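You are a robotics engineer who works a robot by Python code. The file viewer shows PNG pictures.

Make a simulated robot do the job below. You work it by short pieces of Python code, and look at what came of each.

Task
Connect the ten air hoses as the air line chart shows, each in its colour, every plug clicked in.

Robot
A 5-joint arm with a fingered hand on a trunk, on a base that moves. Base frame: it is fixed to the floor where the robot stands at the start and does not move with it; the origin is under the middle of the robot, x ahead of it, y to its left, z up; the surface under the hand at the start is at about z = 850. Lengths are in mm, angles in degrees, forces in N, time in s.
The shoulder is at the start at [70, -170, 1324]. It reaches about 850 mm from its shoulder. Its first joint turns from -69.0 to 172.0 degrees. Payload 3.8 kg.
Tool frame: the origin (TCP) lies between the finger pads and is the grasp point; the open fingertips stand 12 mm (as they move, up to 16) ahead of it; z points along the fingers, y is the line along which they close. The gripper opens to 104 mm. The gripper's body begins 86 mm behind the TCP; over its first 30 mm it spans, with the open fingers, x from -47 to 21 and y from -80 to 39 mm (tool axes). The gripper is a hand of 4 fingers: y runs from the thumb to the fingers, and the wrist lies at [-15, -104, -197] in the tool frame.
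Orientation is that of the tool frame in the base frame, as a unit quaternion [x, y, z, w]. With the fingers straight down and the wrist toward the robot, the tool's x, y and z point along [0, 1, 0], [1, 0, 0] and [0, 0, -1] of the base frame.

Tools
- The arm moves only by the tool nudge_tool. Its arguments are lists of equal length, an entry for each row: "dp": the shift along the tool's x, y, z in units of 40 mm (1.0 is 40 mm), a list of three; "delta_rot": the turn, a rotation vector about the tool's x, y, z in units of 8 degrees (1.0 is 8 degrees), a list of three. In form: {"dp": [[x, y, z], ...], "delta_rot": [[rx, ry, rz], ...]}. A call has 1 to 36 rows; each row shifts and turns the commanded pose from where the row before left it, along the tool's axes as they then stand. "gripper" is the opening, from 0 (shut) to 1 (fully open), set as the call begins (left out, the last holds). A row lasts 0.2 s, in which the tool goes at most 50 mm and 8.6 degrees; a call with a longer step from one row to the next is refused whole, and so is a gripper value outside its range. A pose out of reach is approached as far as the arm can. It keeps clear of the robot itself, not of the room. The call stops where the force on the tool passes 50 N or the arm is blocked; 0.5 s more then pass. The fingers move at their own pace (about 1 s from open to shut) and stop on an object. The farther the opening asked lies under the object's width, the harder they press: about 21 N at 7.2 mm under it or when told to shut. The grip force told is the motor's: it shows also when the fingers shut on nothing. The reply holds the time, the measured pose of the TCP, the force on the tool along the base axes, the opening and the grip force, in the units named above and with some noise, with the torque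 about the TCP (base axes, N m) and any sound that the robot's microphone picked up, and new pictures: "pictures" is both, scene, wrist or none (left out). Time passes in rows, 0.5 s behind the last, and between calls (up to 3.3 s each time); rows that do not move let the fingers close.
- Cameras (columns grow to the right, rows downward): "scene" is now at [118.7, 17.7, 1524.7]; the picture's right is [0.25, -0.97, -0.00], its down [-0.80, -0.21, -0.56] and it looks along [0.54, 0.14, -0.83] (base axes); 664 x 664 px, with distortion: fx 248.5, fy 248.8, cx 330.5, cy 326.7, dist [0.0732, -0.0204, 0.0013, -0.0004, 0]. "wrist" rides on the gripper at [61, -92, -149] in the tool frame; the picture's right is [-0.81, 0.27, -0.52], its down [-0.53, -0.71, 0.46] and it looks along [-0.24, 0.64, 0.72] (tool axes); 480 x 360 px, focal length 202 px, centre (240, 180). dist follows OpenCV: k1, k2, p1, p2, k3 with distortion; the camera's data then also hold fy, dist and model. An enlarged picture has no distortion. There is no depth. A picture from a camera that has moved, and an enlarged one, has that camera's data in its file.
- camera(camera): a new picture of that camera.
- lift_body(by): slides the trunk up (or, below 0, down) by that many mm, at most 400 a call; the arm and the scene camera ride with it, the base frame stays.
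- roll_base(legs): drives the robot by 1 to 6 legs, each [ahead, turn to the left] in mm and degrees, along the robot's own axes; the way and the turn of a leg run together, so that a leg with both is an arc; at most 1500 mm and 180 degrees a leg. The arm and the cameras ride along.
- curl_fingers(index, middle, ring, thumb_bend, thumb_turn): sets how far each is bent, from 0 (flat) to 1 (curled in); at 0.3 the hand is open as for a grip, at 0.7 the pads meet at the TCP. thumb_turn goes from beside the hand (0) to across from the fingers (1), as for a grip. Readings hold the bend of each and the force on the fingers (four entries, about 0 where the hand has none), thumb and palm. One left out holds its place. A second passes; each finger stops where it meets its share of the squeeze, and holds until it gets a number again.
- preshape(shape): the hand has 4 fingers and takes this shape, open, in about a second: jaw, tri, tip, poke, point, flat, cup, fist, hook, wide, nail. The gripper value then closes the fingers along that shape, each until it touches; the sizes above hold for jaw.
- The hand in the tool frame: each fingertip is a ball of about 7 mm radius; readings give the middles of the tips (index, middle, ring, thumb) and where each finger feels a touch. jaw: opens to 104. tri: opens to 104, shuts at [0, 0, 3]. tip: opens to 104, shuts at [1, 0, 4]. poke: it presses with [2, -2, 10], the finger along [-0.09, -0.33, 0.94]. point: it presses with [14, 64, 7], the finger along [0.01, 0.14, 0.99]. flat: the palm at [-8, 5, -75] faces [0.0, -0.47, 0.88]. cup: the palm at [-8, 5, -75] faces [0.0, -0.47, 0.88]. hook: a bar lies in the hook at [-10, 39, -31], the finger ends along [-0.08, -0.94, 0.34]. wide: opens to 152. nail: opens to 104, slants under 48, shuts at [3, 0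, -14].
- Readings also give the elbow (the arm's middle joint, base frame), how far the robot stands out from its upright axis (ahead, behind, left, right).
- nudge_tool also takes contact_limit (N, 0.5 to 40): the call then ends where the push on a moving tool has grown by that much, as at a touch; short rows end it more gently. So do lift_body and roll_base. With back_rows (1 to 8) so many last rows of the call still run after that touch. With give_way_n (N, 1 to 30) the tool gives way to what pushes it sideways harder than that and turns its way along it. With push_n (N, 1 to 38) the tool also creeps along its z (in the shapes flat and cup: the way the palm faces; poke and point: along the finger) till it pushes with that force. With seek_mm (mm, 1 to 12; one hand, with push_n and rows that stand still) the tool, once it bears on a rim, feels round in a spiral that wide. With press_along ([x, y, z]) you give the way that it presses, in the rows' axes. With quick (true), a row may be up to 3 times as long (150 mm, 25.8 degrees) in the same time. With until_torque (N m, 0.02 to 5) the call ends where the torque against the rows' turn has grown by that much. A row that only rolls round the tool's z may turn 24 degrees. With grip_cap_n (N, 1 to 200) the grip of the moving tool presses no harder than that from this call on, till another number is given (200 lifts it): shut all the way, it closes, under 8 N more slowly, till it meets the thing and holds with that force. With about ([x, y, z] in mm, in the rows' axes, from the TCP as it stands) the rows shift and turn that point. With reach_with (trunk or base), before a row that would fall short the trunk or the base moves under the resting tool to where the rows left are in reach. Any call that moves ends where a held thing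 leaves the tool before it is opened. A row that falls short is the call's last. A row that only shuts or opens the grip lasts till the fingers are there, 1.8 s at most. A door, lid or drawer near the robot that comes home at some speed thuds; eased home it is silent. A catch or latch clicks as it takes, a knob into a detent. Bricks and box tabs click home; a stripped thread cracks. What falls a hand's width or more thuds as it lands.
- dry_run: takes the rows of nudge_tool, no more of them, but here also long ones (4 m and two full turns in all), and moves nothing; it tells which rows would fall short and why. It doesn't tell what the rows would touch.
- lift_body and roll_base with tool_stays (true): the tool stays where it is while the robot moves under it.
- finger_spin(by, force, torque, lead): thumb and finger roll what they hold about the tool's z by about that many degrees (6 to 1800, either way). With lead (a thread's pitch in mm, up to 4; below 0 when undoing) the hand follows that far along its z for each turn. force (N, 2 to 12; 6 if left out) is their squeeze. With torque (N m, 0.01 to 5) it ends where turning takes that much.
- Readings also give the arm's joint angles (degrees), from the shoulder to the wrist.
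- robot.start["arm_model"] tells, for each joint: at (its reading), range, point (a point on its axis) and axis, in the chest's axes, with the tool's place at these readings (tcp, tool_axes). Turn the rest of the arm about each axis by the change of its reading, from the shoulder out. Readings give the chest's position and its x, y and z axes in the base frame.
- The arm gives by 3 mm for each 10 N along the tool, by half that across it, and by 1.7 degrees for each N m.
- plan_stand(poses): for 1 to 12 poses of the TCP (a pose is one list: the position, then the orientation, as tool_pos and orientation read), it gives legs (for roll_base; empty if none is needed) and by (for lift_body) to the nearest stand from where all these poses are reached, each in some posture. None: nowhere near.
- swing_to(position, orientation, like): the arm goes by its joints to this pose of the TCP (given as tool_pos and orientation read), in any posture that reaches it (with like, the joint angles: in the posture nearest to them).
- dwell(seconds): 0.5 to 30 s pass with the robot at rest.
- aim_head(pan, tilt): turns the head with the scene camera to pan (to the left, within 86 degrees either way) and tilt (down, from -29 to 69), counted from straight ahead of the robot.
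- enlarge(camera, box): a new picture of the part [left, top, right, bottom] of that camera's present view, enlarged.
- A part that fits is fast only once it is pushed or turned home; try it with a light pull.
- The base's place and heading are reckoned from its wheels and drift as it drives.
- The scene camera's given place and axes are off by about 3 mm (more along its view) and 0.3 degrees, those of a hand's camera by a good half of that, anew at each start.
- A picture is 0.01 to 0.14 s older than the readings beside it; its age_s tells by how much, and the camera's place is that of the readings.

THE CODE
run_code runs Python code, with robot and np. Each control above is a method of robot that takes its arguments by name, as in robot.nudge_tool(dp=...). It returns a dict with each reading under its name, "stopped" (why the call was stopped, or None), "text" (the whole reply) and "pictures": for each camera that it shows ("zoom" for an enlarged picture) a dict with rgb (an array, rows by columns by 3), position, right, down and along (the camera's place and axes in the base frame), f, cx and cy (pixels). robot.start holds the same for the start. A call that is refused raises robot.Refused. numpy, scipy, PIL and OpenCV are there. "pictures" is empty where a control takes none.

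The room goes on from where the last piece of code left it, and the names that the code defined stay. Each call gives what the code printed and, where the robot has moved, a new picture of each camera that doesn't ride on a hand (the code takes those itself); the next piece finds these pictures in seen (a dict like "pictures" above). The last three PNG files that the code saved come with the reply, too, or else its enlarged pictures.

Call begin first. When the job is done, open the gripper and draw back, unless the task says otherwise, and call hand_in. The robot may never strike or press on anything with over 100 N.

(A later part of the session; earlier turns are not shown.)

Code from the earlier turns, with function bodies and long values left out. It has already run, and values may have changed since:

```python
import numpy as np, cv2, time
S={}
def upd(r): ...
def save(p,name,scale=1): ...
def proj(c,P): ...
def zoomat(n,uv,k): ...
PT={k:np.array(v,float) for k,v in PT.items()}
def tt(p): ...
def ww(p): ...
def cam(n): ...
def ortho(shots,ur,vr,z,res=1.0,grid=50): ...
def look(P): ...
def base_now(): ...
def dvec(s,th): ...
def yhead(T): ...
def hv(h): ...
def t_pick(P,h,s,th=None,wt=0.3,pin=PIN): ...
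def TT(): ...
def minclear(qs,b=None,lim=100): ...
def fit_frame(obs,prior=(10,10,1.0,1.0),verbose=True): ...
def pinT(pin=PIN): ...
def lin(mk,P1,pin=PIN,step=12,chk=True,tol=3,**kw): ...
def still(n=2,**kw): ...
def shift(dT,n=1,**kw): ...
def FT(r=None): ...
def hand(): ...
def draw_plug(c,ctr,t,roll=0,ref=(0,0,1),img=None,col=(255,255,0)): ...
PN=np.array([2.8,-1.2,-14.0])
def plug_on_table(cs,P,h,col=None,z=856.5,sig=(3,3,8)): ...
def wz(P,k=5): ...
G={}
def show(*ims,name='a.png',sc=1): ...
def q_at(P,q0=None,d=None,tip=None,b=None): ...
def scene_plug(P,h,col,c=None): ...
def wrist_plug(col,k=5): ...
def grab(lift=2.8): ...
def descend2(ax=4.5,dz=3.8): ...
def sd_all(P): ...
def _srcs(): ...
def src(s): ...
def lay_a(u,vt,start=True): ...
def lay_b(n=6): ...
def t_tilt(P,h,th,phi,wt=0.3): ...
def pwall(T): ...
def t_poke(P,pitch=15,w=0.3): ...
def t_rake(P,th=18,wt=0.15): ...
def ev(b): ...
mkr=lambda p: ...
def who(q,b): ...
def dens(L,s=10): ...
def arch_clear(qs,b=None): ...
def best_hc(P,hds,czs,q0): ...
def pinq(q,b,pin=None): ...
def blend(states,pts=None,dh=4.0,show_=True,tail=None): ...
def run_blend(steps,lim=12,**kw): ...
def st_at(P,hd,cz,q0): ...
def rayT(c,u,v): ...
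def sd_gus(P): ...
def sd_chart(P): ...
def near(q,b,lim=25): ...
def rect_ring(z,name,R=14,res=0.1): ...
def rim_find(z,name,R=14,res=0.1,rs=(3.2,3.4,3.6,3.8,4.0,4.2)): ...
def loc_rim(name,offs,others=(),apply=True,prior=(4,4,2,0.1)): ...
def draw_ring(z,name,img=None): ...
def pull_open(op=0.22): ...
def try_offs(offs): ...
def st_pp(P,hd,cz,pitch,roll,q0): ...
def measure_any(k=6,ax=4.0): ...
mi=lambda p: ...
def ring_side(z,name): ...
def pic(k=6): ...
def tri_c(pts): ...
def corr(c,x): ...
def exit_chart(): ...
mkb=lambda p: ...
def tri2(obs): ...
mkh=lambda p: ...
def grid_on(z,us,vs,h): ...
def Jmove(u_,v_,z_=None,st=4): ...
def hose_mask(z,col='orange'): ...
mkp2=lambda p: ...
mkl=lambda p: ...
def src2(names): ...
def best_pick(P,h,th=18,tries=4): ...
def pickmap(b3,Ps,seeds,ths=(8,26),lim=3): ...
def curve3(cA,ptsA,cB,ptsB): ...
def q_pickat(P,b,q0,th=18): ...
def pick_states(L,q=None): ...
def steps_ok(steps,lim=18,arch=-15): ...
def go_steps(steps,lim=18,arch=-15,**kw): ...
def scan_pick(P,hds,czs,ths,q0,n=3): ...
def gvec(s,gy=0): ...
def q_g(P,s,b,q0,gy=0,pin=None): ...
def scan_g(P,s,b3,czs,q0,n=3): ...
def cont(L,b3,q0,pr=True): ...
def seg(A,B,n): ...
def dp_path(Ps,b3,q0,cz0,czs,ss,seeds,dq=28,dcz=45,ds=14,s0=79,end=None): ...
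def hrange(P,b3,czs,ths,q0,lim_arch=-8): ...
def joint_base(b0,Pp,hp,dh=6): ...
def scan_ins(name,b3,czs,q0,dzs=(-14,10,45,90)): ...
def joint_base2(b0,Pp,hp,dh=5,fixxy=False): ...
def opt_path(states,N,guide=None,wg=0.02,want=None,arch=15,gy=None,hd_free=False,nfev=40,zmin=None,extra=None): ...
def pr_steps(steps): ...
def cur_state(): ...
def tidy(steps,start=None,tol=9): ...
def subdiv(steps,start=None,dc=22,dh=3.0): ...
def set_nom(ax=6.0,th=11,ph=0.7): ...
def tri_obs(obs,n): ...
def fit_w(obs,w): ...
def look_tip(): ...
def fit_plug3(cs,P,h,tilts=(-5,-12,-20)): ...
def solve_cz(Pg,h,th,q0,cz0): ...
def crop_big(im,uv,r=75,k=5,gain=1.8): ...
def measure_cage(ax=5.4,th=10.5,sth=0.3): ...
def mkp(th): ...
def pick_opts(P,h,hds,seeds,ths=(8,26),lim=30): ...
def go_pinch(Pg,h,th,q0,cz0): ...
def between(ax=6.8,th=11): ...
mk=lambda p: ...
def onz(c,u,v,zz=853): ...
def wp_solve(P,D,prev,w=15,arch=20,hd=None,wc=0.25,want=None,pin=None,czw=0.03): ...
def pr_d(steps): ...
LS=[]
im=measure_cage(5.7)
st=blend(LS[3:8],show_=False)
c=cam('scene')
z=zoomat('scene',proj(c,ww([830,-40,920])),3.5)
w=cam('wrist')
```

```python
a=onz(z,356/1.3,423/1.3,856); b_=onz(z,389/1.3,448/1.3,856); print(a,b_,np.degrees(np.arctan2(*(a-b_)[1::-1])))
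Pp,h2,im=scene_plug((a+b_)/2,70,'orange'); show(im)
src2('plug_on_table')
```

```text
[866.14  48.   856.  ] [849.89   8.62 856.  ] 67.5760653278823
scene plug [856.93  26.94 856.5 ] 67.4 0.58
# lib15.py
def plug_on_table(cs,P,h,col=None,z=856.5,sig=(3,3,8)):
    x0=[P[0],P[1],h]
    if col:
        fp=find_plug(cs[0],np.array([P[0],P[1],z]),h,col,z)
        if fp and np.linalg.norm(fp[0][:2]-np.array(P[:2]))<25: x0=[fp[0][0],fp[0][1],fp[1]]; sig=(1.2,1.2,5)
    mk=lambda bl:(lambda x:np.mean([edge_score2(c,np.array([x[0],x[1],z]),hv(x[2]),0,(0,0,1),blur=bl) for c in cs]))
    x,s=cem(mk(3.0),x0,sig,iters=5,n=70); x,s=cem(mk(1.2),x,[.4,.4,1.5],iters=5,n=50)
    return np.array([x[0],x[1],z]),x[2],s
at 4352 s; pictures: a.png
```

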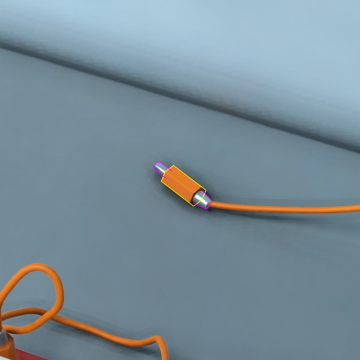

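```python
prev=cur_state(); L2=[]
for P,D in (((862,-150,1235),(0,.4,1)),((862,-195,1248),(0,.45,1))):
    prev=wp_solve(np.array(P,float),D,prev); L2.append(prev)
pr_d(L2); go_steps(tidy(blend(L2,show_=False))); hand()
c=cam('scene'); z=zoomat('scene',proj(c,ww([830,-40,920])),3.5); save(z['rgb'],'a.png',1.3); print(FT(),pinT(PN))
```

```text
43 1443 [ 12.  36.  95. -22. 112.] P [ 862. -150. 1235.] d [-0.   0.4  0.9] g [-1.  -0.2  0.2] {} 42
43 1453 [  5.  47.  98. -21. 121.] P [ 862. -195. 1248.] d [-0.   0.4  0.9] g [-1.  -0.2  0.2] {} 65
worst {'hand-wall': 41, 'arch': 35} ok
w 4.7 ff 10.1 fF [9.3, 0.1, 0.1, 0.1, 10.1, 0.0] tips [3.8, 7.9, -12.5] [2.8, -12.9, -15.1]
[ 0.36  0.06 -0.7 ] [ 863.23 -194.52 1247.11]
at 4356 s; pictures: scene, a.png
```

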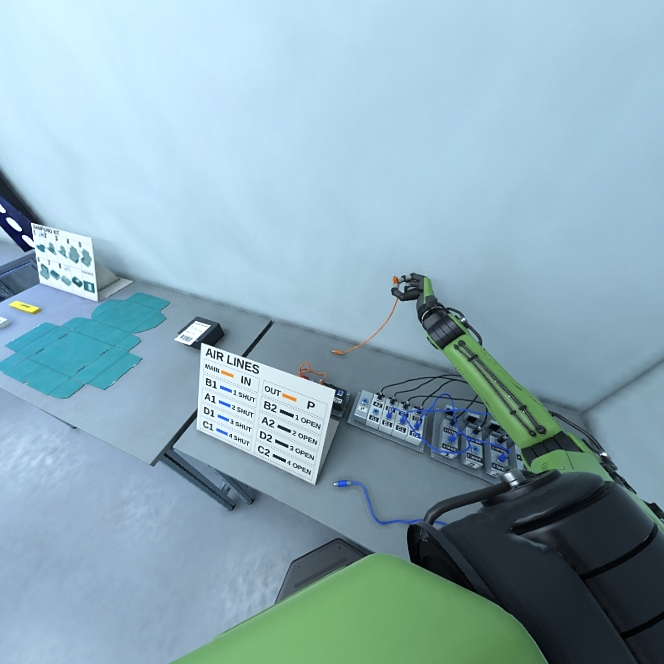

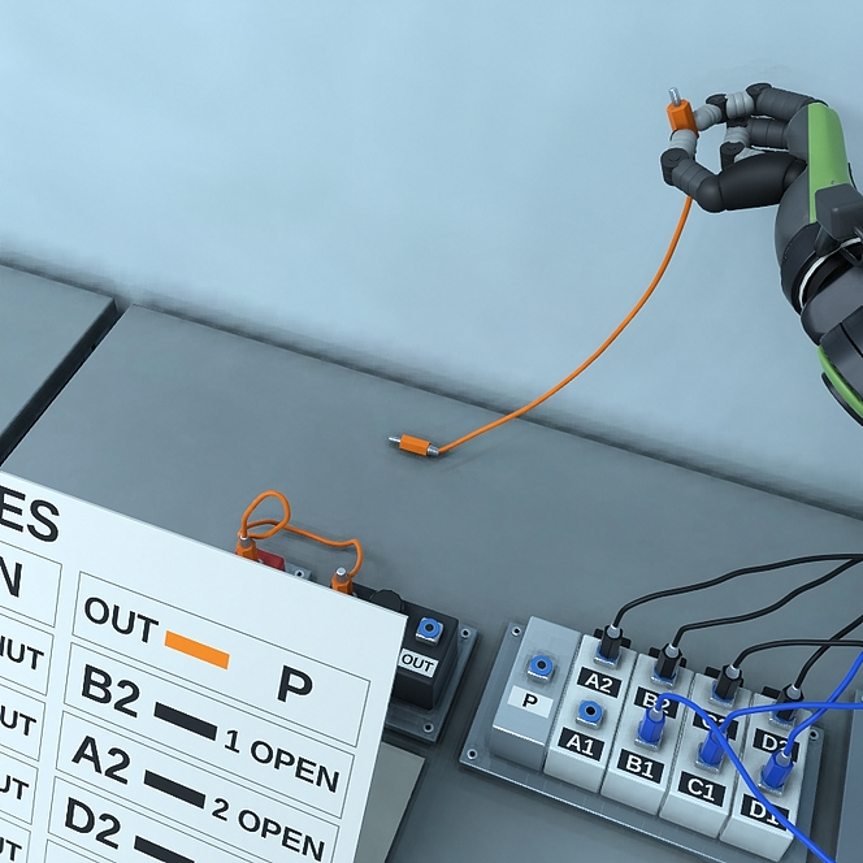

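```python
a=onz(z,391/1.3,439/1.3,856); b_=onz(z,438/1.3,452/1.3,856)
Pp,h2,im=scene_plug((a+b_)/2,95,'orange')
prev=cur_state(); L2=[wp_solve(np.array((862,-218,1248.)),(0,.45,1),prev)]
pr_d(L2); go_steps(tidy(blend(L2,show_=False)))
Pp,h2,im2=scene_plug(Pp+[0,-22,0],h2,'orange'); show(im,im2)
```

```text
scene plug [858.8  -14.12 856.5 ] 91.4 0.62
43 1456 [  1.  52.  97. -17. 128.] P [ 862. -218. 1248.] d [0.  0.4 0.9] g [-1.  -0.1  0.2] {} 71
worst {'hand-wall': 40} ok
scene plug [859.12 -35.09 856.5 ] 90.9 0.61
at 4357 s; pictures: scene, a.png
```

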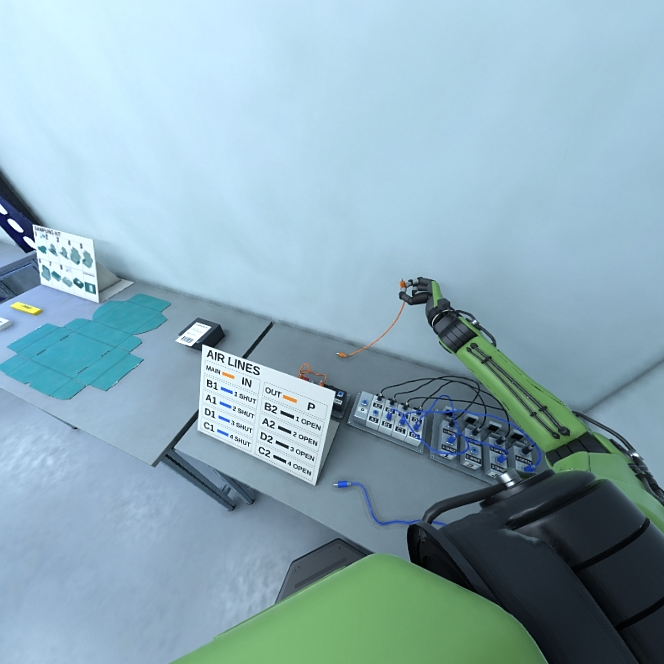

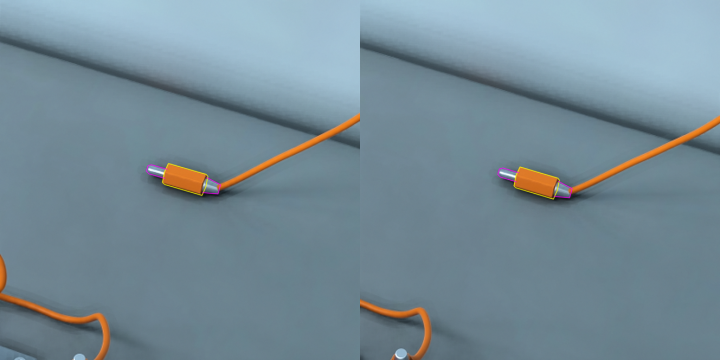

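```python
G['soft']=(Pp.copy(),h2)
prev=cur_state(); L3=[]
for P,D in (((862,-205,1190),(0,.6,1)),((858,-195,1125),(0,.8,.8)),((828,-200,1065),(0,1,.6)),((792,-170,1010),(0,1,.4)),((785,-115,940),(-.15,1,.2)),((785,-58,885),(-.2,1,0))):
    prev=wp_solve(np.array(P,float),D,prev); L3.append(prev)
pr_d(L3); go_steps(tidy(blend(L3[:4],show_=False)),contact_limit=5); hand()
c=cam('scene'); z=zoomat('scene',proj(c,ww([810,-140,920])),4); save(z['rgb'],'a.png',1.3);  w=cam('wrist'); save(w['rgb'],'b.png',1.6); print(FT(),pinT(PN))
```

```text
43 1446 [  3.  44.  93. -18. 116.] P [ 862. -205. 1190.] d [0.  0.5 0.9] g [-0.9 -0.2  0.3] {} 25
43 1463 [  7.  34.  91. -36.  92.] P [ 858. -195. 1125.] d [0.1 0.8 0.6] g [-0.8 -0.2  0.6] {} 19
43 1474 [  8.  29.  89. -48.  71.] P [ 828. -199. 1066.] d [0.1 0.9 0.3] g [-0.5 -0.2  0.9] {} 16
43 1452 [  8.  23.  89. -49.  61.] P [ 792. -169. 1011.] d [0.1 1.  0.2] g [-0.4 -0.2  0.9] {} 15
43 1433 [ 15.  15.  73. -42.  46.] P [ 785. -115.  940.] d [-0.1  1.   0.1] g [-0.3 -0.1  0.9] {} 20
43 1398 [ 26.  10.  57. -42.  33.] P [785. -58. 885.] d [-0.2  1.   0. ] g [-0.2 -0.1  1. ] {'hand-table': 25} 36
worst {'hand-wall': 40, 'arch': 2} ok
w 5.4 ff 10.2 fF [8.7, 0.0, 0.0, 0.0, 9.3, 0.1] tips [5.3, 7.8, -13.5] [4.1, -13.0, -15.0]
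[-0.31  0.03  0.  ] [ 791.85 -168.72 1010.73]
at 4376 s; pictures: scene, a.png, b.png
```

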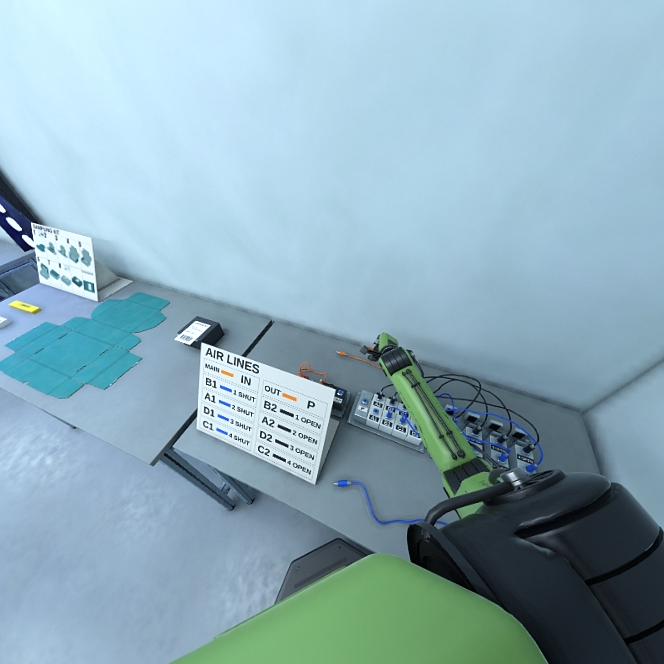

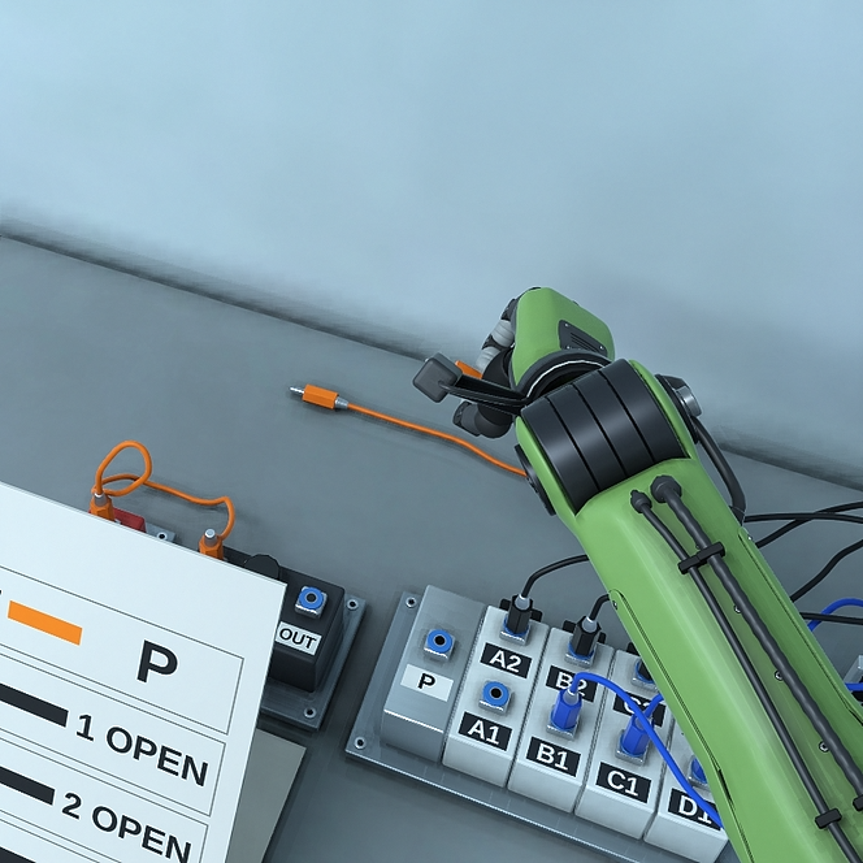

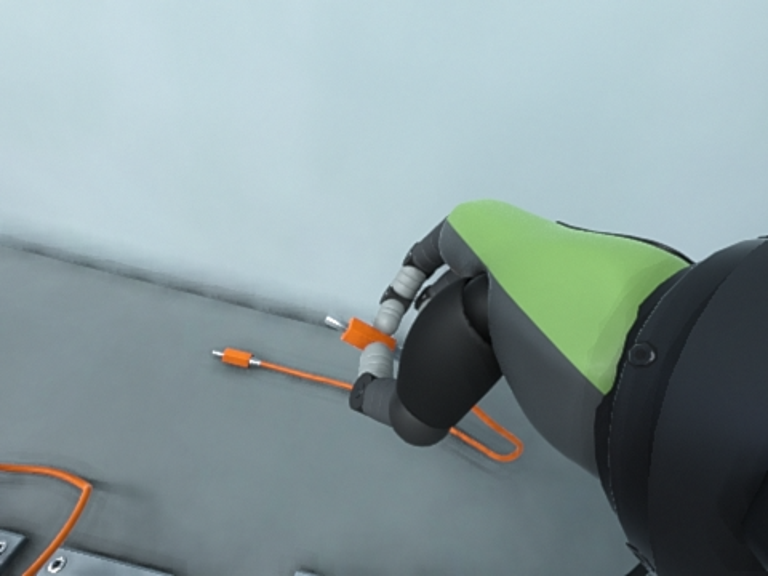

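```python
go_steps(tidy(blend(L3[4:],show_=False)),contact_limit=5); hand()
c=cam('scene'); z=zoomat('scene',proj(c,ww([810,-140,900])),4); save(z['rgb'],'a.png',1.3);  w=cam('wrist'); save(w['rgb'],'b.png',1.6); print(FT(),pinT(PN),yhead(TT())+90,TT()[:3,:3]@G['d'])
```

```text
worst {'hand-blocks': 43, 'arm-chart': 43, 'arch': 20, 'hand-table': 25} ok
w 5.2 ff 10.2 fF [9.8, 0.0, 0.0, 0.0, 9.2, 0.0] tips [3.6, 8.7, -12.6] [3.4, -12.9, -15.1]
[-0.14  0.17  0.5 ] [785.76 -56.54 887.19] 102.41889234070675 [-0.21  0.98  0.04]
at 4386 s; pictures: scene, a.png, b.png
```

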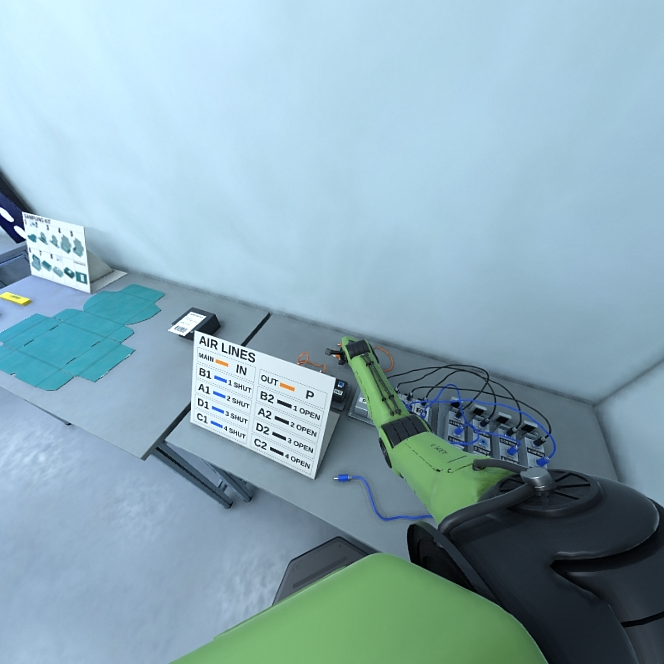

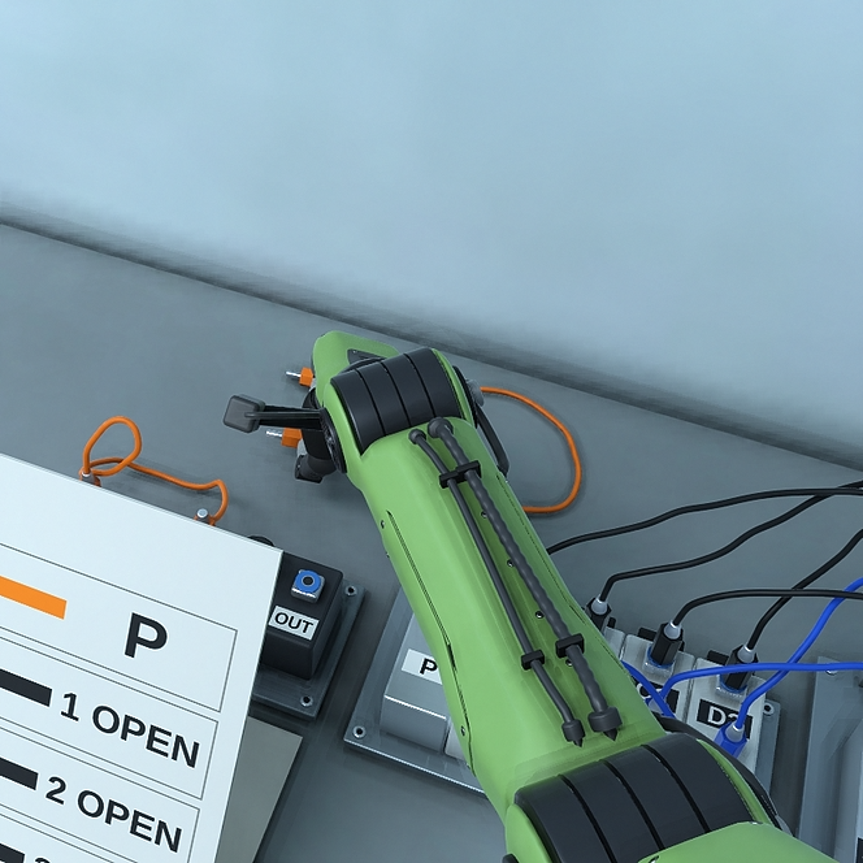

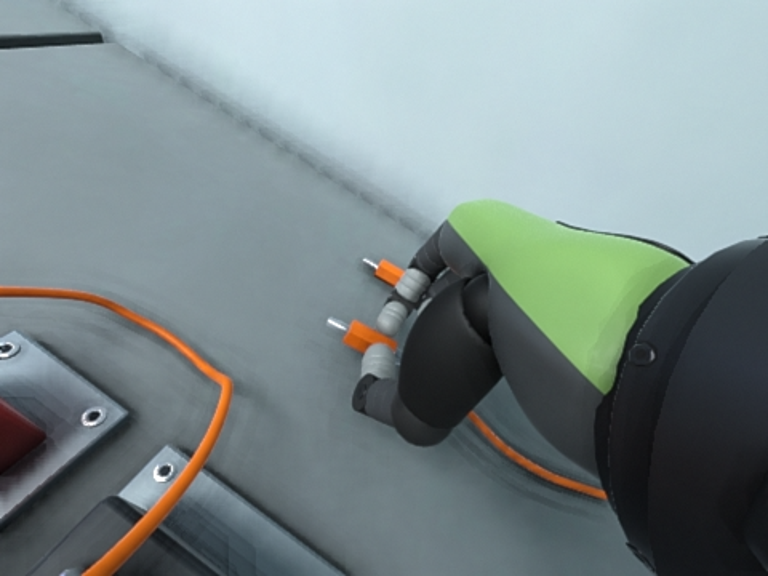

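```python
o1=ortho([z],(680,940),(-300,60),853,0.6,50); o2=ortho([w],(680,940),(-300,60),853,0.6,50); save(np.hstack([o1,o2]),'a.png',1)
```

```text
at 4386 s; pictures: a.png
```

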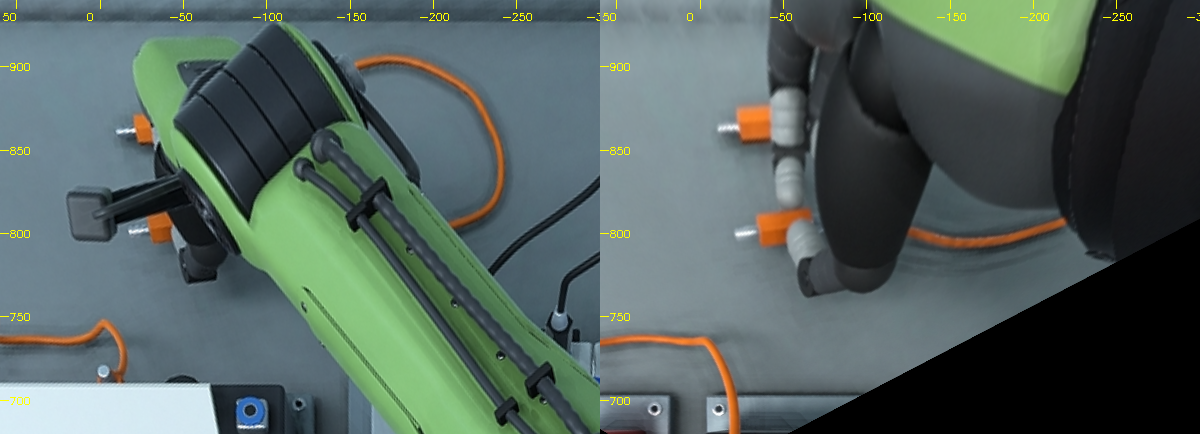

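```python
G['h']=yhead(TT())+90; G['th']=11; h=G['h']
G['mk']=lambda p:t_pick(p,h,1,11,wt=0.03,pin=PN)
Pc=pinT(PN)
lin(G['mk'],np.r_[Pc[:2],866],pin=PN,step=5,contact_limit=3,chk=False,tol=6); print(pinT(PN),FT(),S['r']['stopped'])
lin(G['mk'],np.r_[Pc[:2],857],pin=PN,step=1.5,contact_limit=2.0,chk=False,tol=6); print('set down at',pinT(PN),FT(),S['r']['stopped'])
shift([0,0,1.5+0.3*max(0,FT()[2])]); still(6,gripper=0.25); print(FT()); hand()
im1=wz(pinT(PN),4)
lin(G['mk'],np.r_[Pc[:2],912],pin=PN,step=8,chk=False,tol=8)
G['P']=np.r_[Pc[:2],856.5]+hv(h)*5.7
im2=wz(G['P'],3); show(im1,im2); print(FT())
```

```text
[785.83 -57.21 864.49] [ 0.05 -0.13 -0.6 ] None
set down at [787.43 -57.04 862.59] [0.44 0.25 0.  ] stopped in row 4: the force on the tool changed by as much as was asked; the commanded pose now lies on the row's line, as far along as the tool got
[ 0.14  0.   -0.08]
w 27.2 ff 0.1 fF [0.0, 0.0, 0.0, 0.1, 0.0, 0.1] tips [2.1, 19.9, -14.0] [3.2, -20.8, -15.5]
[-0.15 -0.59  0.2 ]
at 4394 s; pictures: scene, a.png
```

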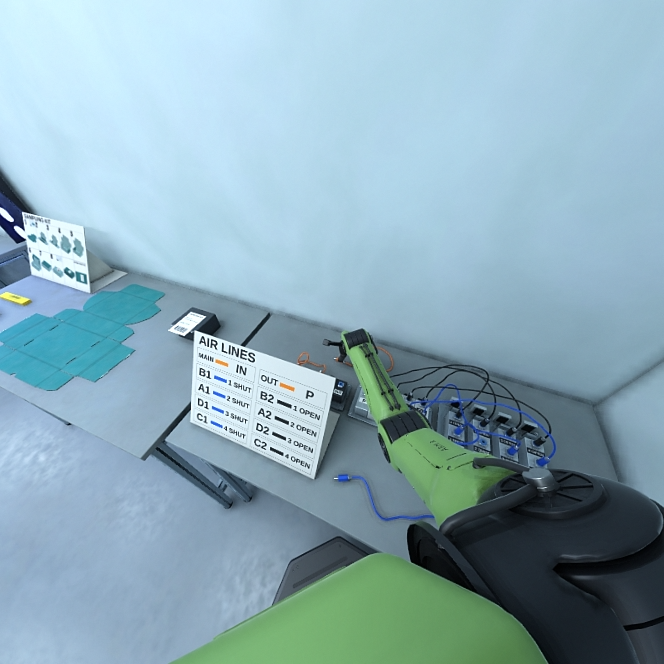

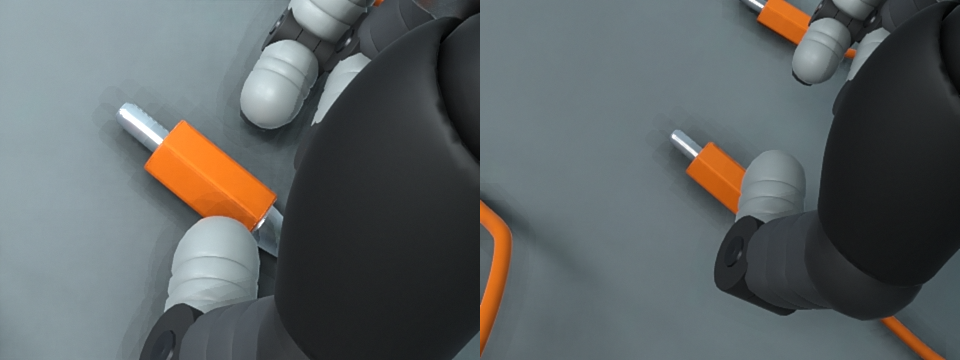

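```python
lin(G['mk'],[787,-85,925],pin=PN,step=8,tol=8); still(2)
G['h']=90; im=wrist_plug('orange'); show(im); G['stiff']=(G['P'].copy(),G['h'])
b=base_now(); print(b)
for cz in (1340,1370,1400,1430):
    for th in (14,18,22,26,30):
        bb=b.copy(); bb[3]=cz; q,e,h,t=q_pickat(G['P']-hv(G['h'])*8+[0,0,3],bb,S['q'],th=th); print(cz,th,q.round(0),'e %.1f h %.0f'%(e,h),minclear([q],bb,lim=30),round(arch_clear([q],bb)))
set_nom(8.5,10.5,.7)
scan_ins('OUT',b[:3],(1440,1460,1478),[30,10,80,-80,40]); scan_ins('P',b[:3],(1440,1460,1478),[30,10,80,-80,40])
```

```text
wrist plug [785.7  -51.81 856.5 ] 85.8 0.58 moved [ 1.16 -0.83  0.  ]
[ 128.99 -306.31   42.65 1398.62]
1340 14 [ 27.  10.  64. -53.  37.] e 0.0 h 99 {'hand-table': 1} 22
1340 18 [ 25.  10.  65. -52.  43.] e 0.0 h 95 {'hand-table': 1} 20
1340 22 [ 24.  11.  66. -50.  48.] e 0.0 h 91 {'hand-table': 1} 16
1340 26 [ 23.  11.  67. -47.  53.] e 0.0 h 88 {'hand-table': 1, 'hand-blocks': 29} 12
1340 30 [ 21.  11.  68. -44.  58.] e 0.0 h 85 {'hand-table': 1, 'hand-blocks': 24} 10
1370 14 [ 28.  10.  57. -46.  36.] e 0.0 h 99 {'hand-table': 1} 27
1370 18 [ 26.  10.  58. -45.  42.] e 0.0 h 95 {'hand-table': 1} 22
1370 22 [ 25.  10.  59. -43.  48.] e 0.0 h 92 {'hand-table': 1} 17
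1370 26 [ 24.  10.  60. -40.  53.] e 0.0 h 88 {'hand-table': 1, 'hand-blocks': 30} 13
1370 30 [ 22.  10.  60. -37.  57.] e 0.0 h 86 {'hand-table': 1, 'hand-blocks': 24} 10
1400 14 [ 30.   9.  47. -39.  35.] e 0.0 h 100 {'hand-table': 1} 29
1400 18 [ 28.  10.  48. -37.  41.] e 0.0 h 96 {'hand-table': 1} 24
1400 22 [ 27.  10.  49. -35.  47.] e 0.0 h 92 {'hand-table': 1} 19
1400 26 [ 26.  10.  50. -33.  52.] e 0.0 h 89 {'hand-table': 1} 15
1400 30 [ 25.  10.  51. -30.  56.] e 0.0 h 86 {'hand-table': 1, 'hand-blocks': 25} 11
1430 14 [ 34.   9.  33. -29.  34.] e 0.0 h 101 {'hand-table': 1} 34
1430 18 [ 32.   9.  35. -28.  40.] e 0.0 h 97 {'hand-table': 1} 28
1430 22 [ 31.   9.  36. -26.  46.] e 0.0 h 93 {'hand-table': 1} 22
1430 26 [ 30.   9.  37. -23.  51.] e 0.0 h 90 {'hand-table': 1} 17
1430 30 [ 29.   9.  37. -20.  55.] e 0.0 h 87 {'hand-table': 1, 'hand-blocks': 25} 12
cz 1440: | -14 e0 yh95 ac44 hc32 ab98 hb2 ar79 [ -6.   2.  78.   9. -83.] | 10 e0 yh95 ac44 hc30 ab113 hb21 ar79 | 45 e0 yh95 ac45 hc17 ab130 hb43 ar79 | 90 e0 yh95 ac50 hc2 ab157 hb84 ar87
cz 1460: | -14 e0 yh95 ac44 hc31 ab98 hb2 ar79 [ -4.   1.  72.  14. -83.] | 10 e0 yh95 ac44 hc30 ab113 hb21 ar79 | 45 e0 yh95 ac45 hc16 ab130 hb43 ar79 | 90 e0 yh95 ac50 hc2 ab157 hb84 ar87
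cz 1478: | -14 e0 yh95 ac44 hc31 ab98 hb2 ar79 [ -3.   1.  66.  18. -83.] | 10 e0 yh95 ac44 hc30 ab113 hb21 ar79 | 45 e0 yh95 ac45 hc16 ab130 hb43 ar79 | 90 e0 yh95 ac50 hc2 ab157 hb84 ar87
cz 1440: | -14 e0 yh97 ac135 hc72 ab94 hb13 ar17 [-15.  12.  84.  12. -73.] | 10 e0 yh97 ac136 hc87 ab101 hb19 ar16 | 45 e0 yh98 ac138 hc71 ab116 hb43 ar16 | 90 e0 yh99 ac144 hc52 ab143 hb85 ar18
cz 1460: | -14 e0 yh96 ac133 hc72 ab95 hb13 ar17 [-13.  11.  78.  16. -74.] | 10 e0 yh97 ac134 hc87 ab102 hb19 ar16 | 45 e0 yh98 ac137 hc71 ab117 hb44 ar16 | 90 e0 yh99 ac142 hc52 ab144 hb85 ar20
cz 1478: | -14 e0 yh96 ac132 hc72 ab96 hb13 ar17 [-12.  10.  73.  20. -74.] | 10 e0 yh96 ac133 hc87 ab102 hb19 ar17 | 45 e0 yh97 ac136 hc70 ab118 hb44 ar16 | 90 e0 yh98 ac141 hc51 ab145 hb85 ar21
at 4395 s; pictures: scene, a.png
```

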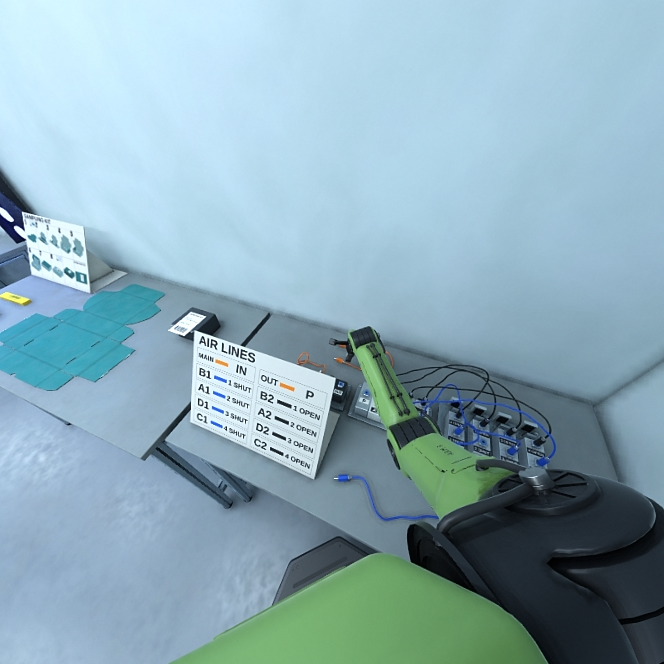

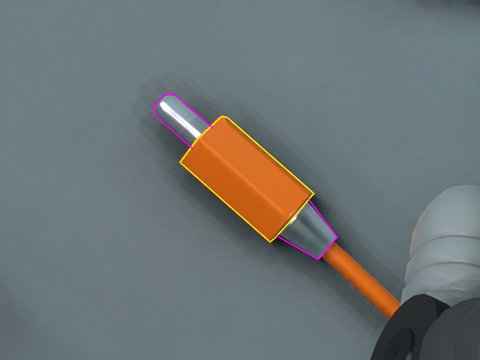

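```python
s1=st_at(PT['OUT']+[20,-50,90],base_now()[2],1460,[-4,1,72,14,-83])
st=tidy(opt_path([cur_state(),s1],10,guide=[pinT(PN),[775,-100,1010],[720,-140,1030],pinq(s1[2],np.r_[base_now()[:2],s1[0],s1[1]])],wg=0.04,hd_free=False))
pr_steps(st); print(steps_ok(st))
b=np.r_[base_now()[:3],1460]; q=s1[2]
OFF=[(20,-50,90),(0,-45,55),(0,0,40),(25,5,60),(40,-20,100),(-10,-75,60),(25,-85,70),(30,-70,115)]
for o in OFF:
    q,e=q_at(PT['OUT']+np.array(o,float),q,b=b); print(o,q.round(0),round(e,1),minclear([q],b,lim=40),round(arch_clear([q],b)))
```

```text
43 1412 [ 22.  12.  73. -53.  21.] P [785. -87. 944.] g [-0.1 -0.1  1. ] yh 22 {} 38
43 1425 [ 19.  13.  77. -47.  10.] P [783. -91. 964.] g [ 0.1 -0.2  1. ] yh 33 {} 41
43 1436 [ 15.  13.  81. -42.   0.] P [780. -95. 983.] g [ 0.2 -0.3  0.9] yh 43 {} 43
43 1445 [ 12.  13.  85. -37. -10.] P [ 775.  -99. 1003.] g [ 0.4 -0.3  0.9] yh 54 {} 45
43 1445 [  8.  14.  88. -31. -21.] P [ 764. -108. 1005.] g [ 0.5 -0.3  0.8] yh 64 {} 40
43 1458 [  3.  14.  91. -26. -31.] P [ 750. -118. 1018.] g [ 0.7 -0.3  0.7] yh 73 {} 44
43 1458 [ -1.  14.  94. -21. -42.] P [ 734. -129. 1020.] g [ 0.8 -0.2  0.6] yh 81 {} 37
43 1458 [ -5.  13.  97. -16. -52.] P [ 716. -137. 1023.] g [ 0.9 -0.2  0.4] yh 88 {} 34
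43 1458 [ -9.  13.  99. -11. -62.] P [ 697. -145. 1027.] g [ 0.9 -0.1  0.3] yh 93 {} 33
43 1460 [-13.  12. 101.  -6. -72.] P [ 676. -152. 1035.] g [1.  0.  0.2] yh 96 {} 36
worst {'arch': 30} ok
True
(20, -50, 90) [-13.  12. 101.  -6. -72.] 0.0 {} 36
(0, -45, 55) [-14.   8.  95.   0. -76.] 0.0 {'self': 38} 38
(0, 0, 40) [ -8.   2.  87.   2. -82.] 0.0 {'hand-blocks': 39, 'hand-chart': 18, 'self': 34} 79
(25, 5, 60) [ -5.   4.  89.  -2. -81.] 0.0 {'arm-chart': 39, 'hand-chart': 23} 69
(40, -20, 100) [ -7.   9.  98. -10. -75.] 0.0 {'hand-chart': 35} 52
(-10, -75, 60) [-19.  12.  99.   1. -73.] 0.0 {} 30
(25, -85, 70) [-16.  17.  97.   0. -67.] 0.0 {} -2
(30, -70, 115) [-15.  18. 106.  -9. -66.] 0.0 {} 28
at 4395 s; pictures: none, as the robot has not moved
```

```python
still(3,gripper=0.1); go_steps(st)
OFF=[(20,-50,90),(0,-45,55),(0,-3,40),(25,0,60),(40,-20,100),(-10,-75,60),(30,-70,115)]
ims=loc_rim('OUT',OFF,others=('P',),apply=False)
def grid(ims,n=5,name='a.png',w=300):
    ims=[cv2.resize(i['rgb'] if isinstance(i,dict) else i,(w,int(w*0.75)),interpolation=cv2.INTER_AREA) for i in ims]
    while len(ims)%n: ims.append(np.zeros_like(ims[0]))
    save(np.vstack([np.hstack(ims[i:i+n]) for i in range(0,len(ims),n)]),name,1)
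grid(ims)
```

```text
worst {'arch': 30} ok
(20, -50, 90) OUT [-2.7 -0.7] s 0.42 r 3.6 cam [-110. -149.   94.]
(20, -50, 90) P [-2.7 -0.2] s 0.45 r 3.6 cam [-112.  -63.   94.]
(0, -45, 55) OUT [-1.8  0.8] s 0.33 r 3.6 cam [-132. -147.   60.]
(0, -45, 55) P [-2.1  0.4] s 0.39 r 3.6 cam [-134.  -61.   60.]
(0, -3, 40) OUT [-4.9 -3.1] s 0.26 r 3.4 cam [-137. -104.   42.]
(0, -3, 40) P [-5.8 -1. ] s 0.35 r 3.4 cam [-139.  -18.   42.]
(25, 0, 60) OUT [-2.7  0. ] s 0.38 r 3.6 cam [-114.  -97.   64.]
(40, -20, 100) OUT [-2.6 -0.8] s 0.45 r 3.6 cam [ -97. -116.  105.]
(-10, -75, 60) OUT [-2.7 -0.9] s 0.30 r 3.6 cam [-136. -181.   65.]
(-10, -75, 60) P [2.1 7. ] s 0.57 r 3.2 cam [-138.  -95.   65.]
(30, -70, 115) OUT [-1.5  1.3] s 0.43 r 3.6 cam [ -96. -171.  119.]
(30, -70, 115) P [-1.5  1.2] s 0.48 r 3.6 cam [-98. -85. 119.]
at 4425 s; pictures: scene, a.png
```

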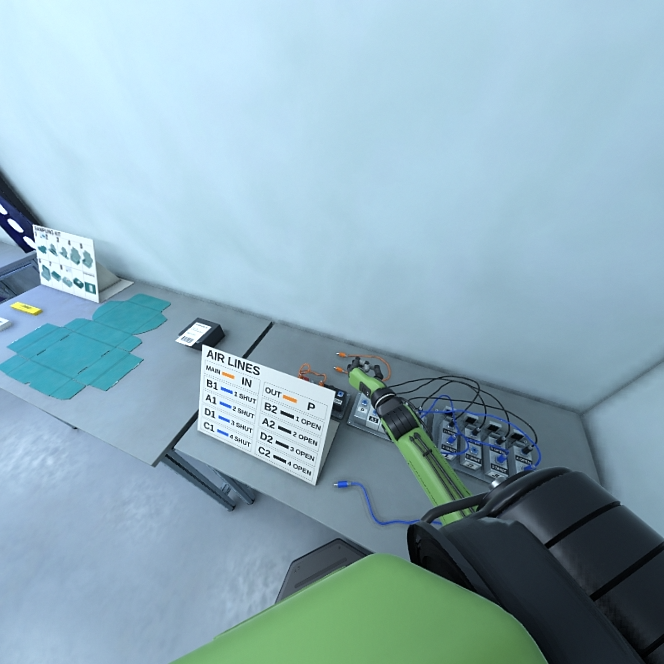

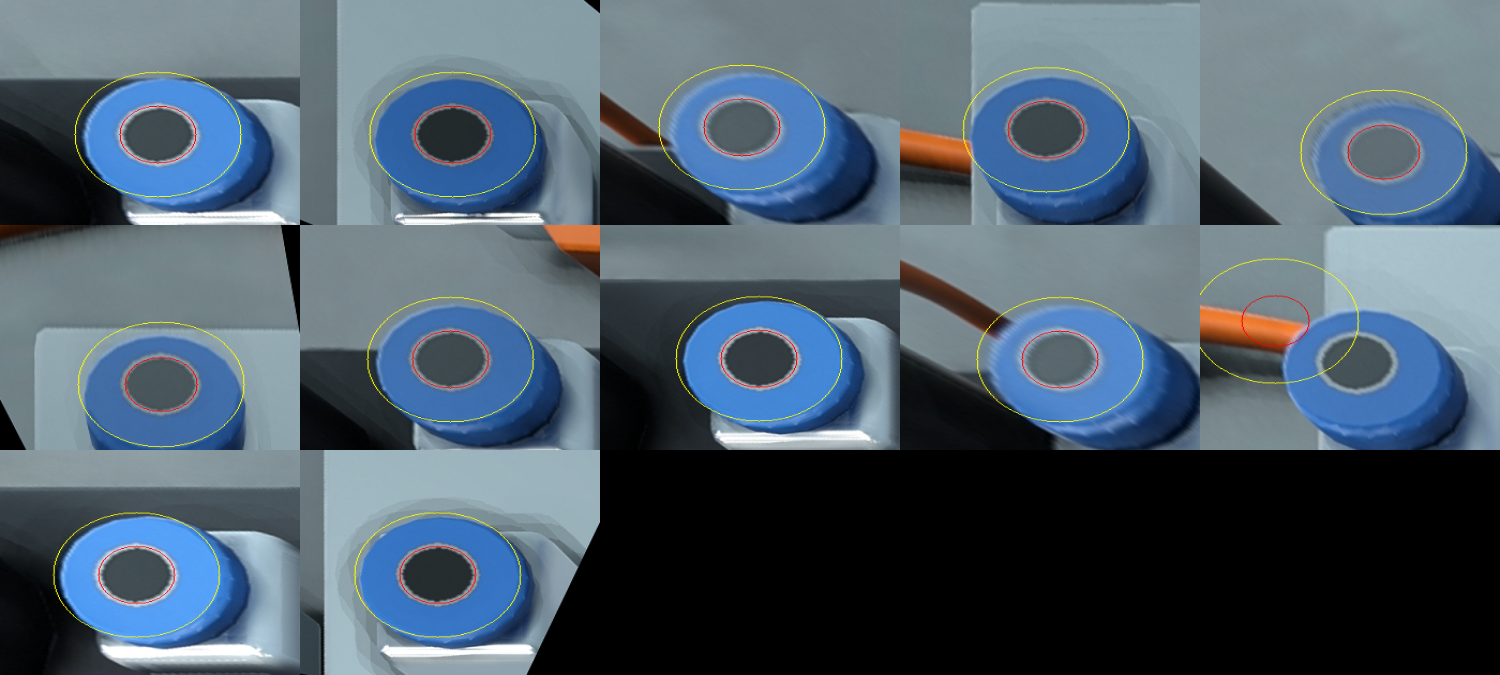

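```python
obs=[o for i,o in enumerate(G['obs']) if i!=9]; G['obsOUT']=obs
Pw=ww(G['stiff'][0]); Psw=ww(G['soft'][0])
x=fit_frame(obs,prior=(5,5,1,0.05)); G['P']=tt(Pw); G['P'][2]=856.5; G['h']=G['stiff'][1]; G['soft']=(tt(Psw),G['soft'][1])
for c,n,u,v in obs:
    o,d=rayT(c,u,v); print(n,(o+d*((PT[n]-o)@d)-PT[n]).round(1),end='; ')
print(G['P'])
sp=pick_states([(G['P']+[0,-28,68],1420,18)],q=np.array([27,10,49,-35,47.]))[0]
st=tidy(opt_path([cur_state(),sp],9,guide=[pinT(PN),[770,-120,1020],pinq(sp[2],np.r_[base_now()[:2],sp[0],sp[1]])],wg=0.04))
pr_steps(st); print(steps_ok(st))
```

```text
frame: n 11 shift [-1.11 -0.29  0.1  -0.  ] rms 0.28
OUT [-0.  -0.2 -0.3]; P [-0.  -0.4 -0.3]; OUT [0.3 0.1 0.8]; P [ 0.3 -0.   0.6]; OUT [ 0.1 -0.2 -0.1]; P [-0.1  0.1 -0.3]; OUT [-0.1  0.1  0. ]; OUT [ 0.1 -0.   0. ]; OUT [-0.1 -0.1 -0.4]; OUT [-0.1  0.3  0.4]; P [-0.1  0.5  0.3]; [786.8  -51.52 856.5 ]
43 1459 [ -9.  17. 102. -14. -54.] P [ 714. -156. 1049.] g [ 0.9 -0.1  0.3] yh 92 {} 29
43 1459 [ -5.  17.  98. -18. -42.] P [ 732. -145. 1039.] g [ 0.8 -0.2  0.5] yh 85 {} 33
43 1459 [ -0.  16.  94. -22. -29.] P [ 748. -134. 1030.] g [ 0.7 -0.3  0.6] yh 75 {} 34
43 1459 [  4.  16.  90. -27. -17.] P [ 764. -123. 1022.] g [ 0.5 -0.4  0.8] yh 64 {} 38
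43 1459 [  8.  15.  86. -31.  -5.] P [ 773. -114. 1010.] g [ 0.3 -0.4  0.9] yh 51 {} 42
43 1448 [ 12.  14.  81. -36.   8.] P [ 778. -105.  984.] g [ 0.1 -0.4  0.9] yh 38 {} 37
43 1448 [ 16.  13.  76. -41.  20.] P [782. -96. 971.] g [-0.1 -0.3  1. ] yh 26 {} 43
43 1431 [ 19.  13.  71. -45.  33.] P [785. -87. 944.] g [-0.2 -0.1  1. ] yh 14 {} 39
43 1420 [ 23.  12.  66. -50.  45.] P [787. -80. 924.] g [-0.3  0.   1. ] yh 3 {} 41
worst {'arch': 29} ok
True
at 4425 s; pictures: none, as the robot has not moved
```

```python
go_steps(st); still(4,gripper=0.25)
im=wrist_plug('orange'); hp=G['h']
b=base_now()
for th in (18,22,26):
    q,e,h,t=q_pickat(G['P']-hv(90)*8.5+[0,0,3],b,S['q'],th=th); print(th,q.round(0),'e %.1f h %.1f'%(e,h),minclear([q],b,lim=30),round(arch_clear([q],b)))
show(im)
```

```text
worst {'arch': 29} ok
wrist plug [787.81 -52.24 856.5 ] 85.8 0.58 moved [ 1.01 -0.72  0.  ]
18 [ 31.   9.  40. -31.  41.] e 0.0 h 96.2 {'hand-table': 1} 25
22 [ 30.   9.  41. -29.  46.] e 0.0 h 92.5 {'hand-table': 1} 20
26 [ 28.   9.  41. -27.  51.] e 0.0 h 89.2 {'hand-table': 1} 15
at 4438 s; pictures: scene, a.png
```

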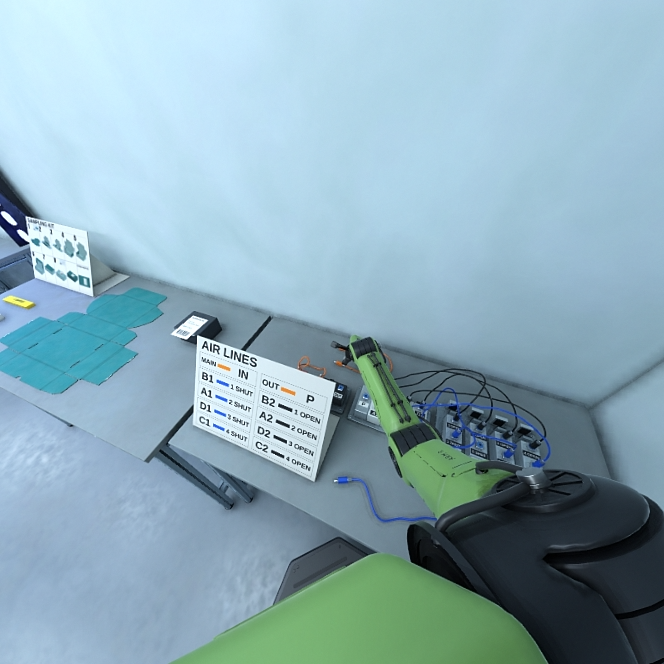

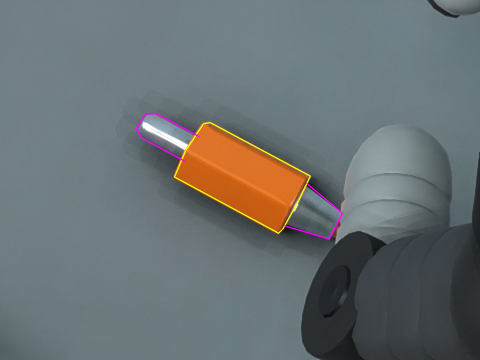

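```python
Pg=G['P']-hv(hp)*8.0; G['h']=92.5; G['th']=22; G['P']=Pg+hv(92.5)*8.0
descend2(ax=8.0,dz=5.0)
z=wz(pinT(PN+dvec(1,10)*10),5); Pp,h3,s=plug_on_table([z],Pg+hv(hp)*8,hp,'orange'); print(Pp,h3,s,'ax now',(Pp-pinT(PN))@hv(h3),'side',(Pp-pinT(PN))@hv(h3-90)); show(draw_plug(z,Pp,hv(h3))); hand()
```

```text
at [-1.84 -1.94  5.45] [0.25 0.25 0.04] theta 22.0 None
[786.07 -52.95 856.5 ] 85.49491910618563 0.5207470070010768 ax now 9.233204753034492 side -0.03531914073506938
w 25.5 ff 0.0 fF [0.0, 0.0, 0.0, 0.1, 0.0, 0.1] tips [3.2, 22.0, -12.6] [3.2, -21.1, -15.3]
at 4444 s; pictures: scene, a.png
```

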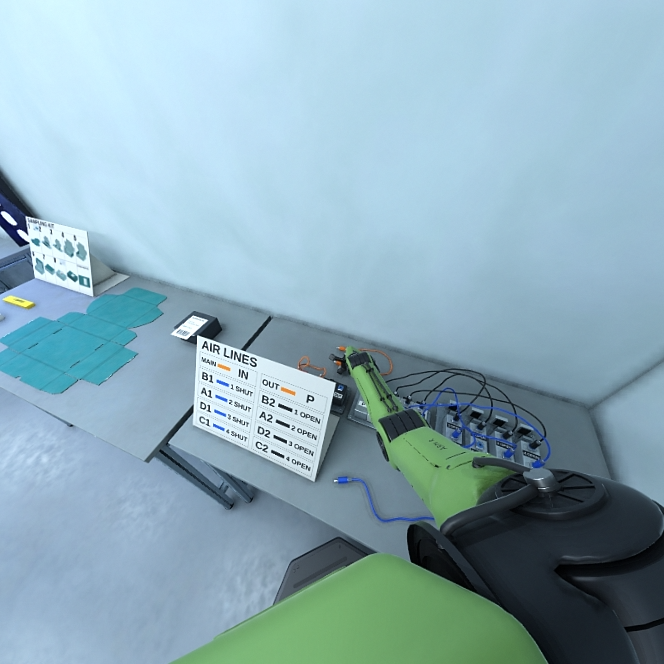

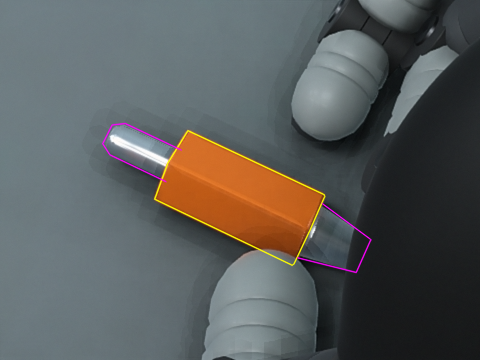

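```python
Pc=pinT(PN)+hv(hp)*1.2; G['Pg']=np.r_[Pc[:2],856.5]
lin(G['mk'],np.r_[Pc[:2],853],pin=PN,step=1.2,contact_limit=2.0,chk=False,tol=4); still(2); print(pinT(PN),FT(),S['r']['stopped'],S['r'].get('touch'))
z=wz(pinT(PN+dvec(1,10)*10),5); show(z)
```

```text
[787.45 -61.43 858.85] [0.09 0.26 1.53] None [[-2.3, 15.1, -7.0], None, None, [-3.0, -23.1, -6.8]]
at 4446 s; pictures: scene, a.png
```

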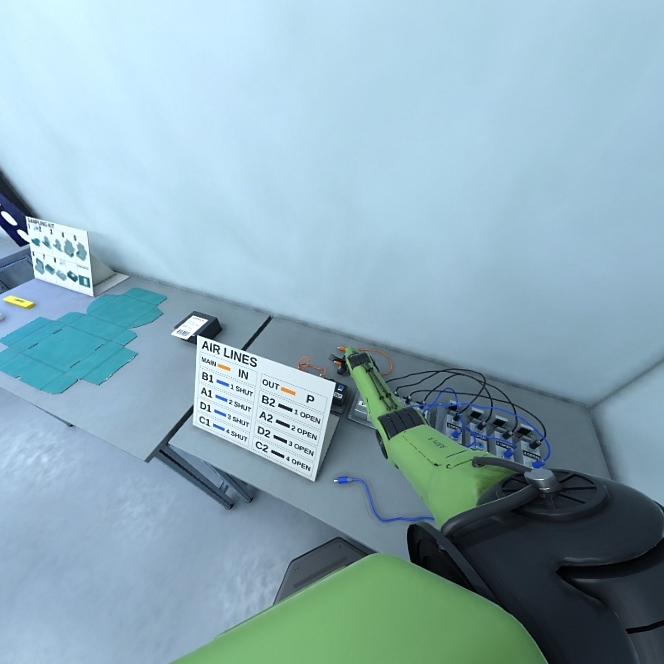

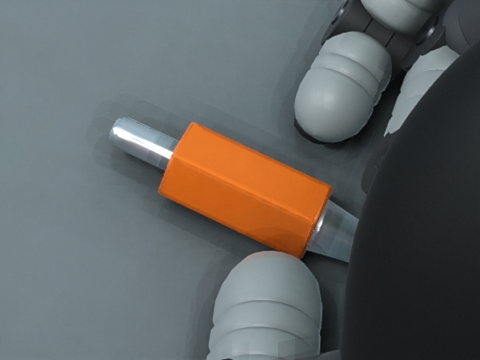

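```python
im=grab(2.2); im2=measure_cage(8.0); show(im,im2); print(FT())
```

```text
close at [ 1.4  -0.54  4.45] [-0.25  0.1  -0.34]
w 8.9 ff 3.3 fF [4.3, 0.1, 0.1, 0.0, 4.3, 0.0] tips [2.9, 10.2, -14.5] [2.8, -13.9, -14.8]
w 7.8 ff 4.6 fF [4.4, 0.0, 0.1, 0.1, 4.1, 0.0] tips [4.0, 9.6, -13.7] [1.8, -14.0, -14.7]
inhand [ 8.59 -0.04  3.11 18.12  3.2  -3.31] score 0.50 [0.47, 0.47, 0.24, 0.5] cage True
inhand [ 8.44 -0.01  3.   10.51 -2.01 -1.95] 0.47
[-0.08 -0.27 -0.29]
at 4453 s; pictures: scene, a.png
```

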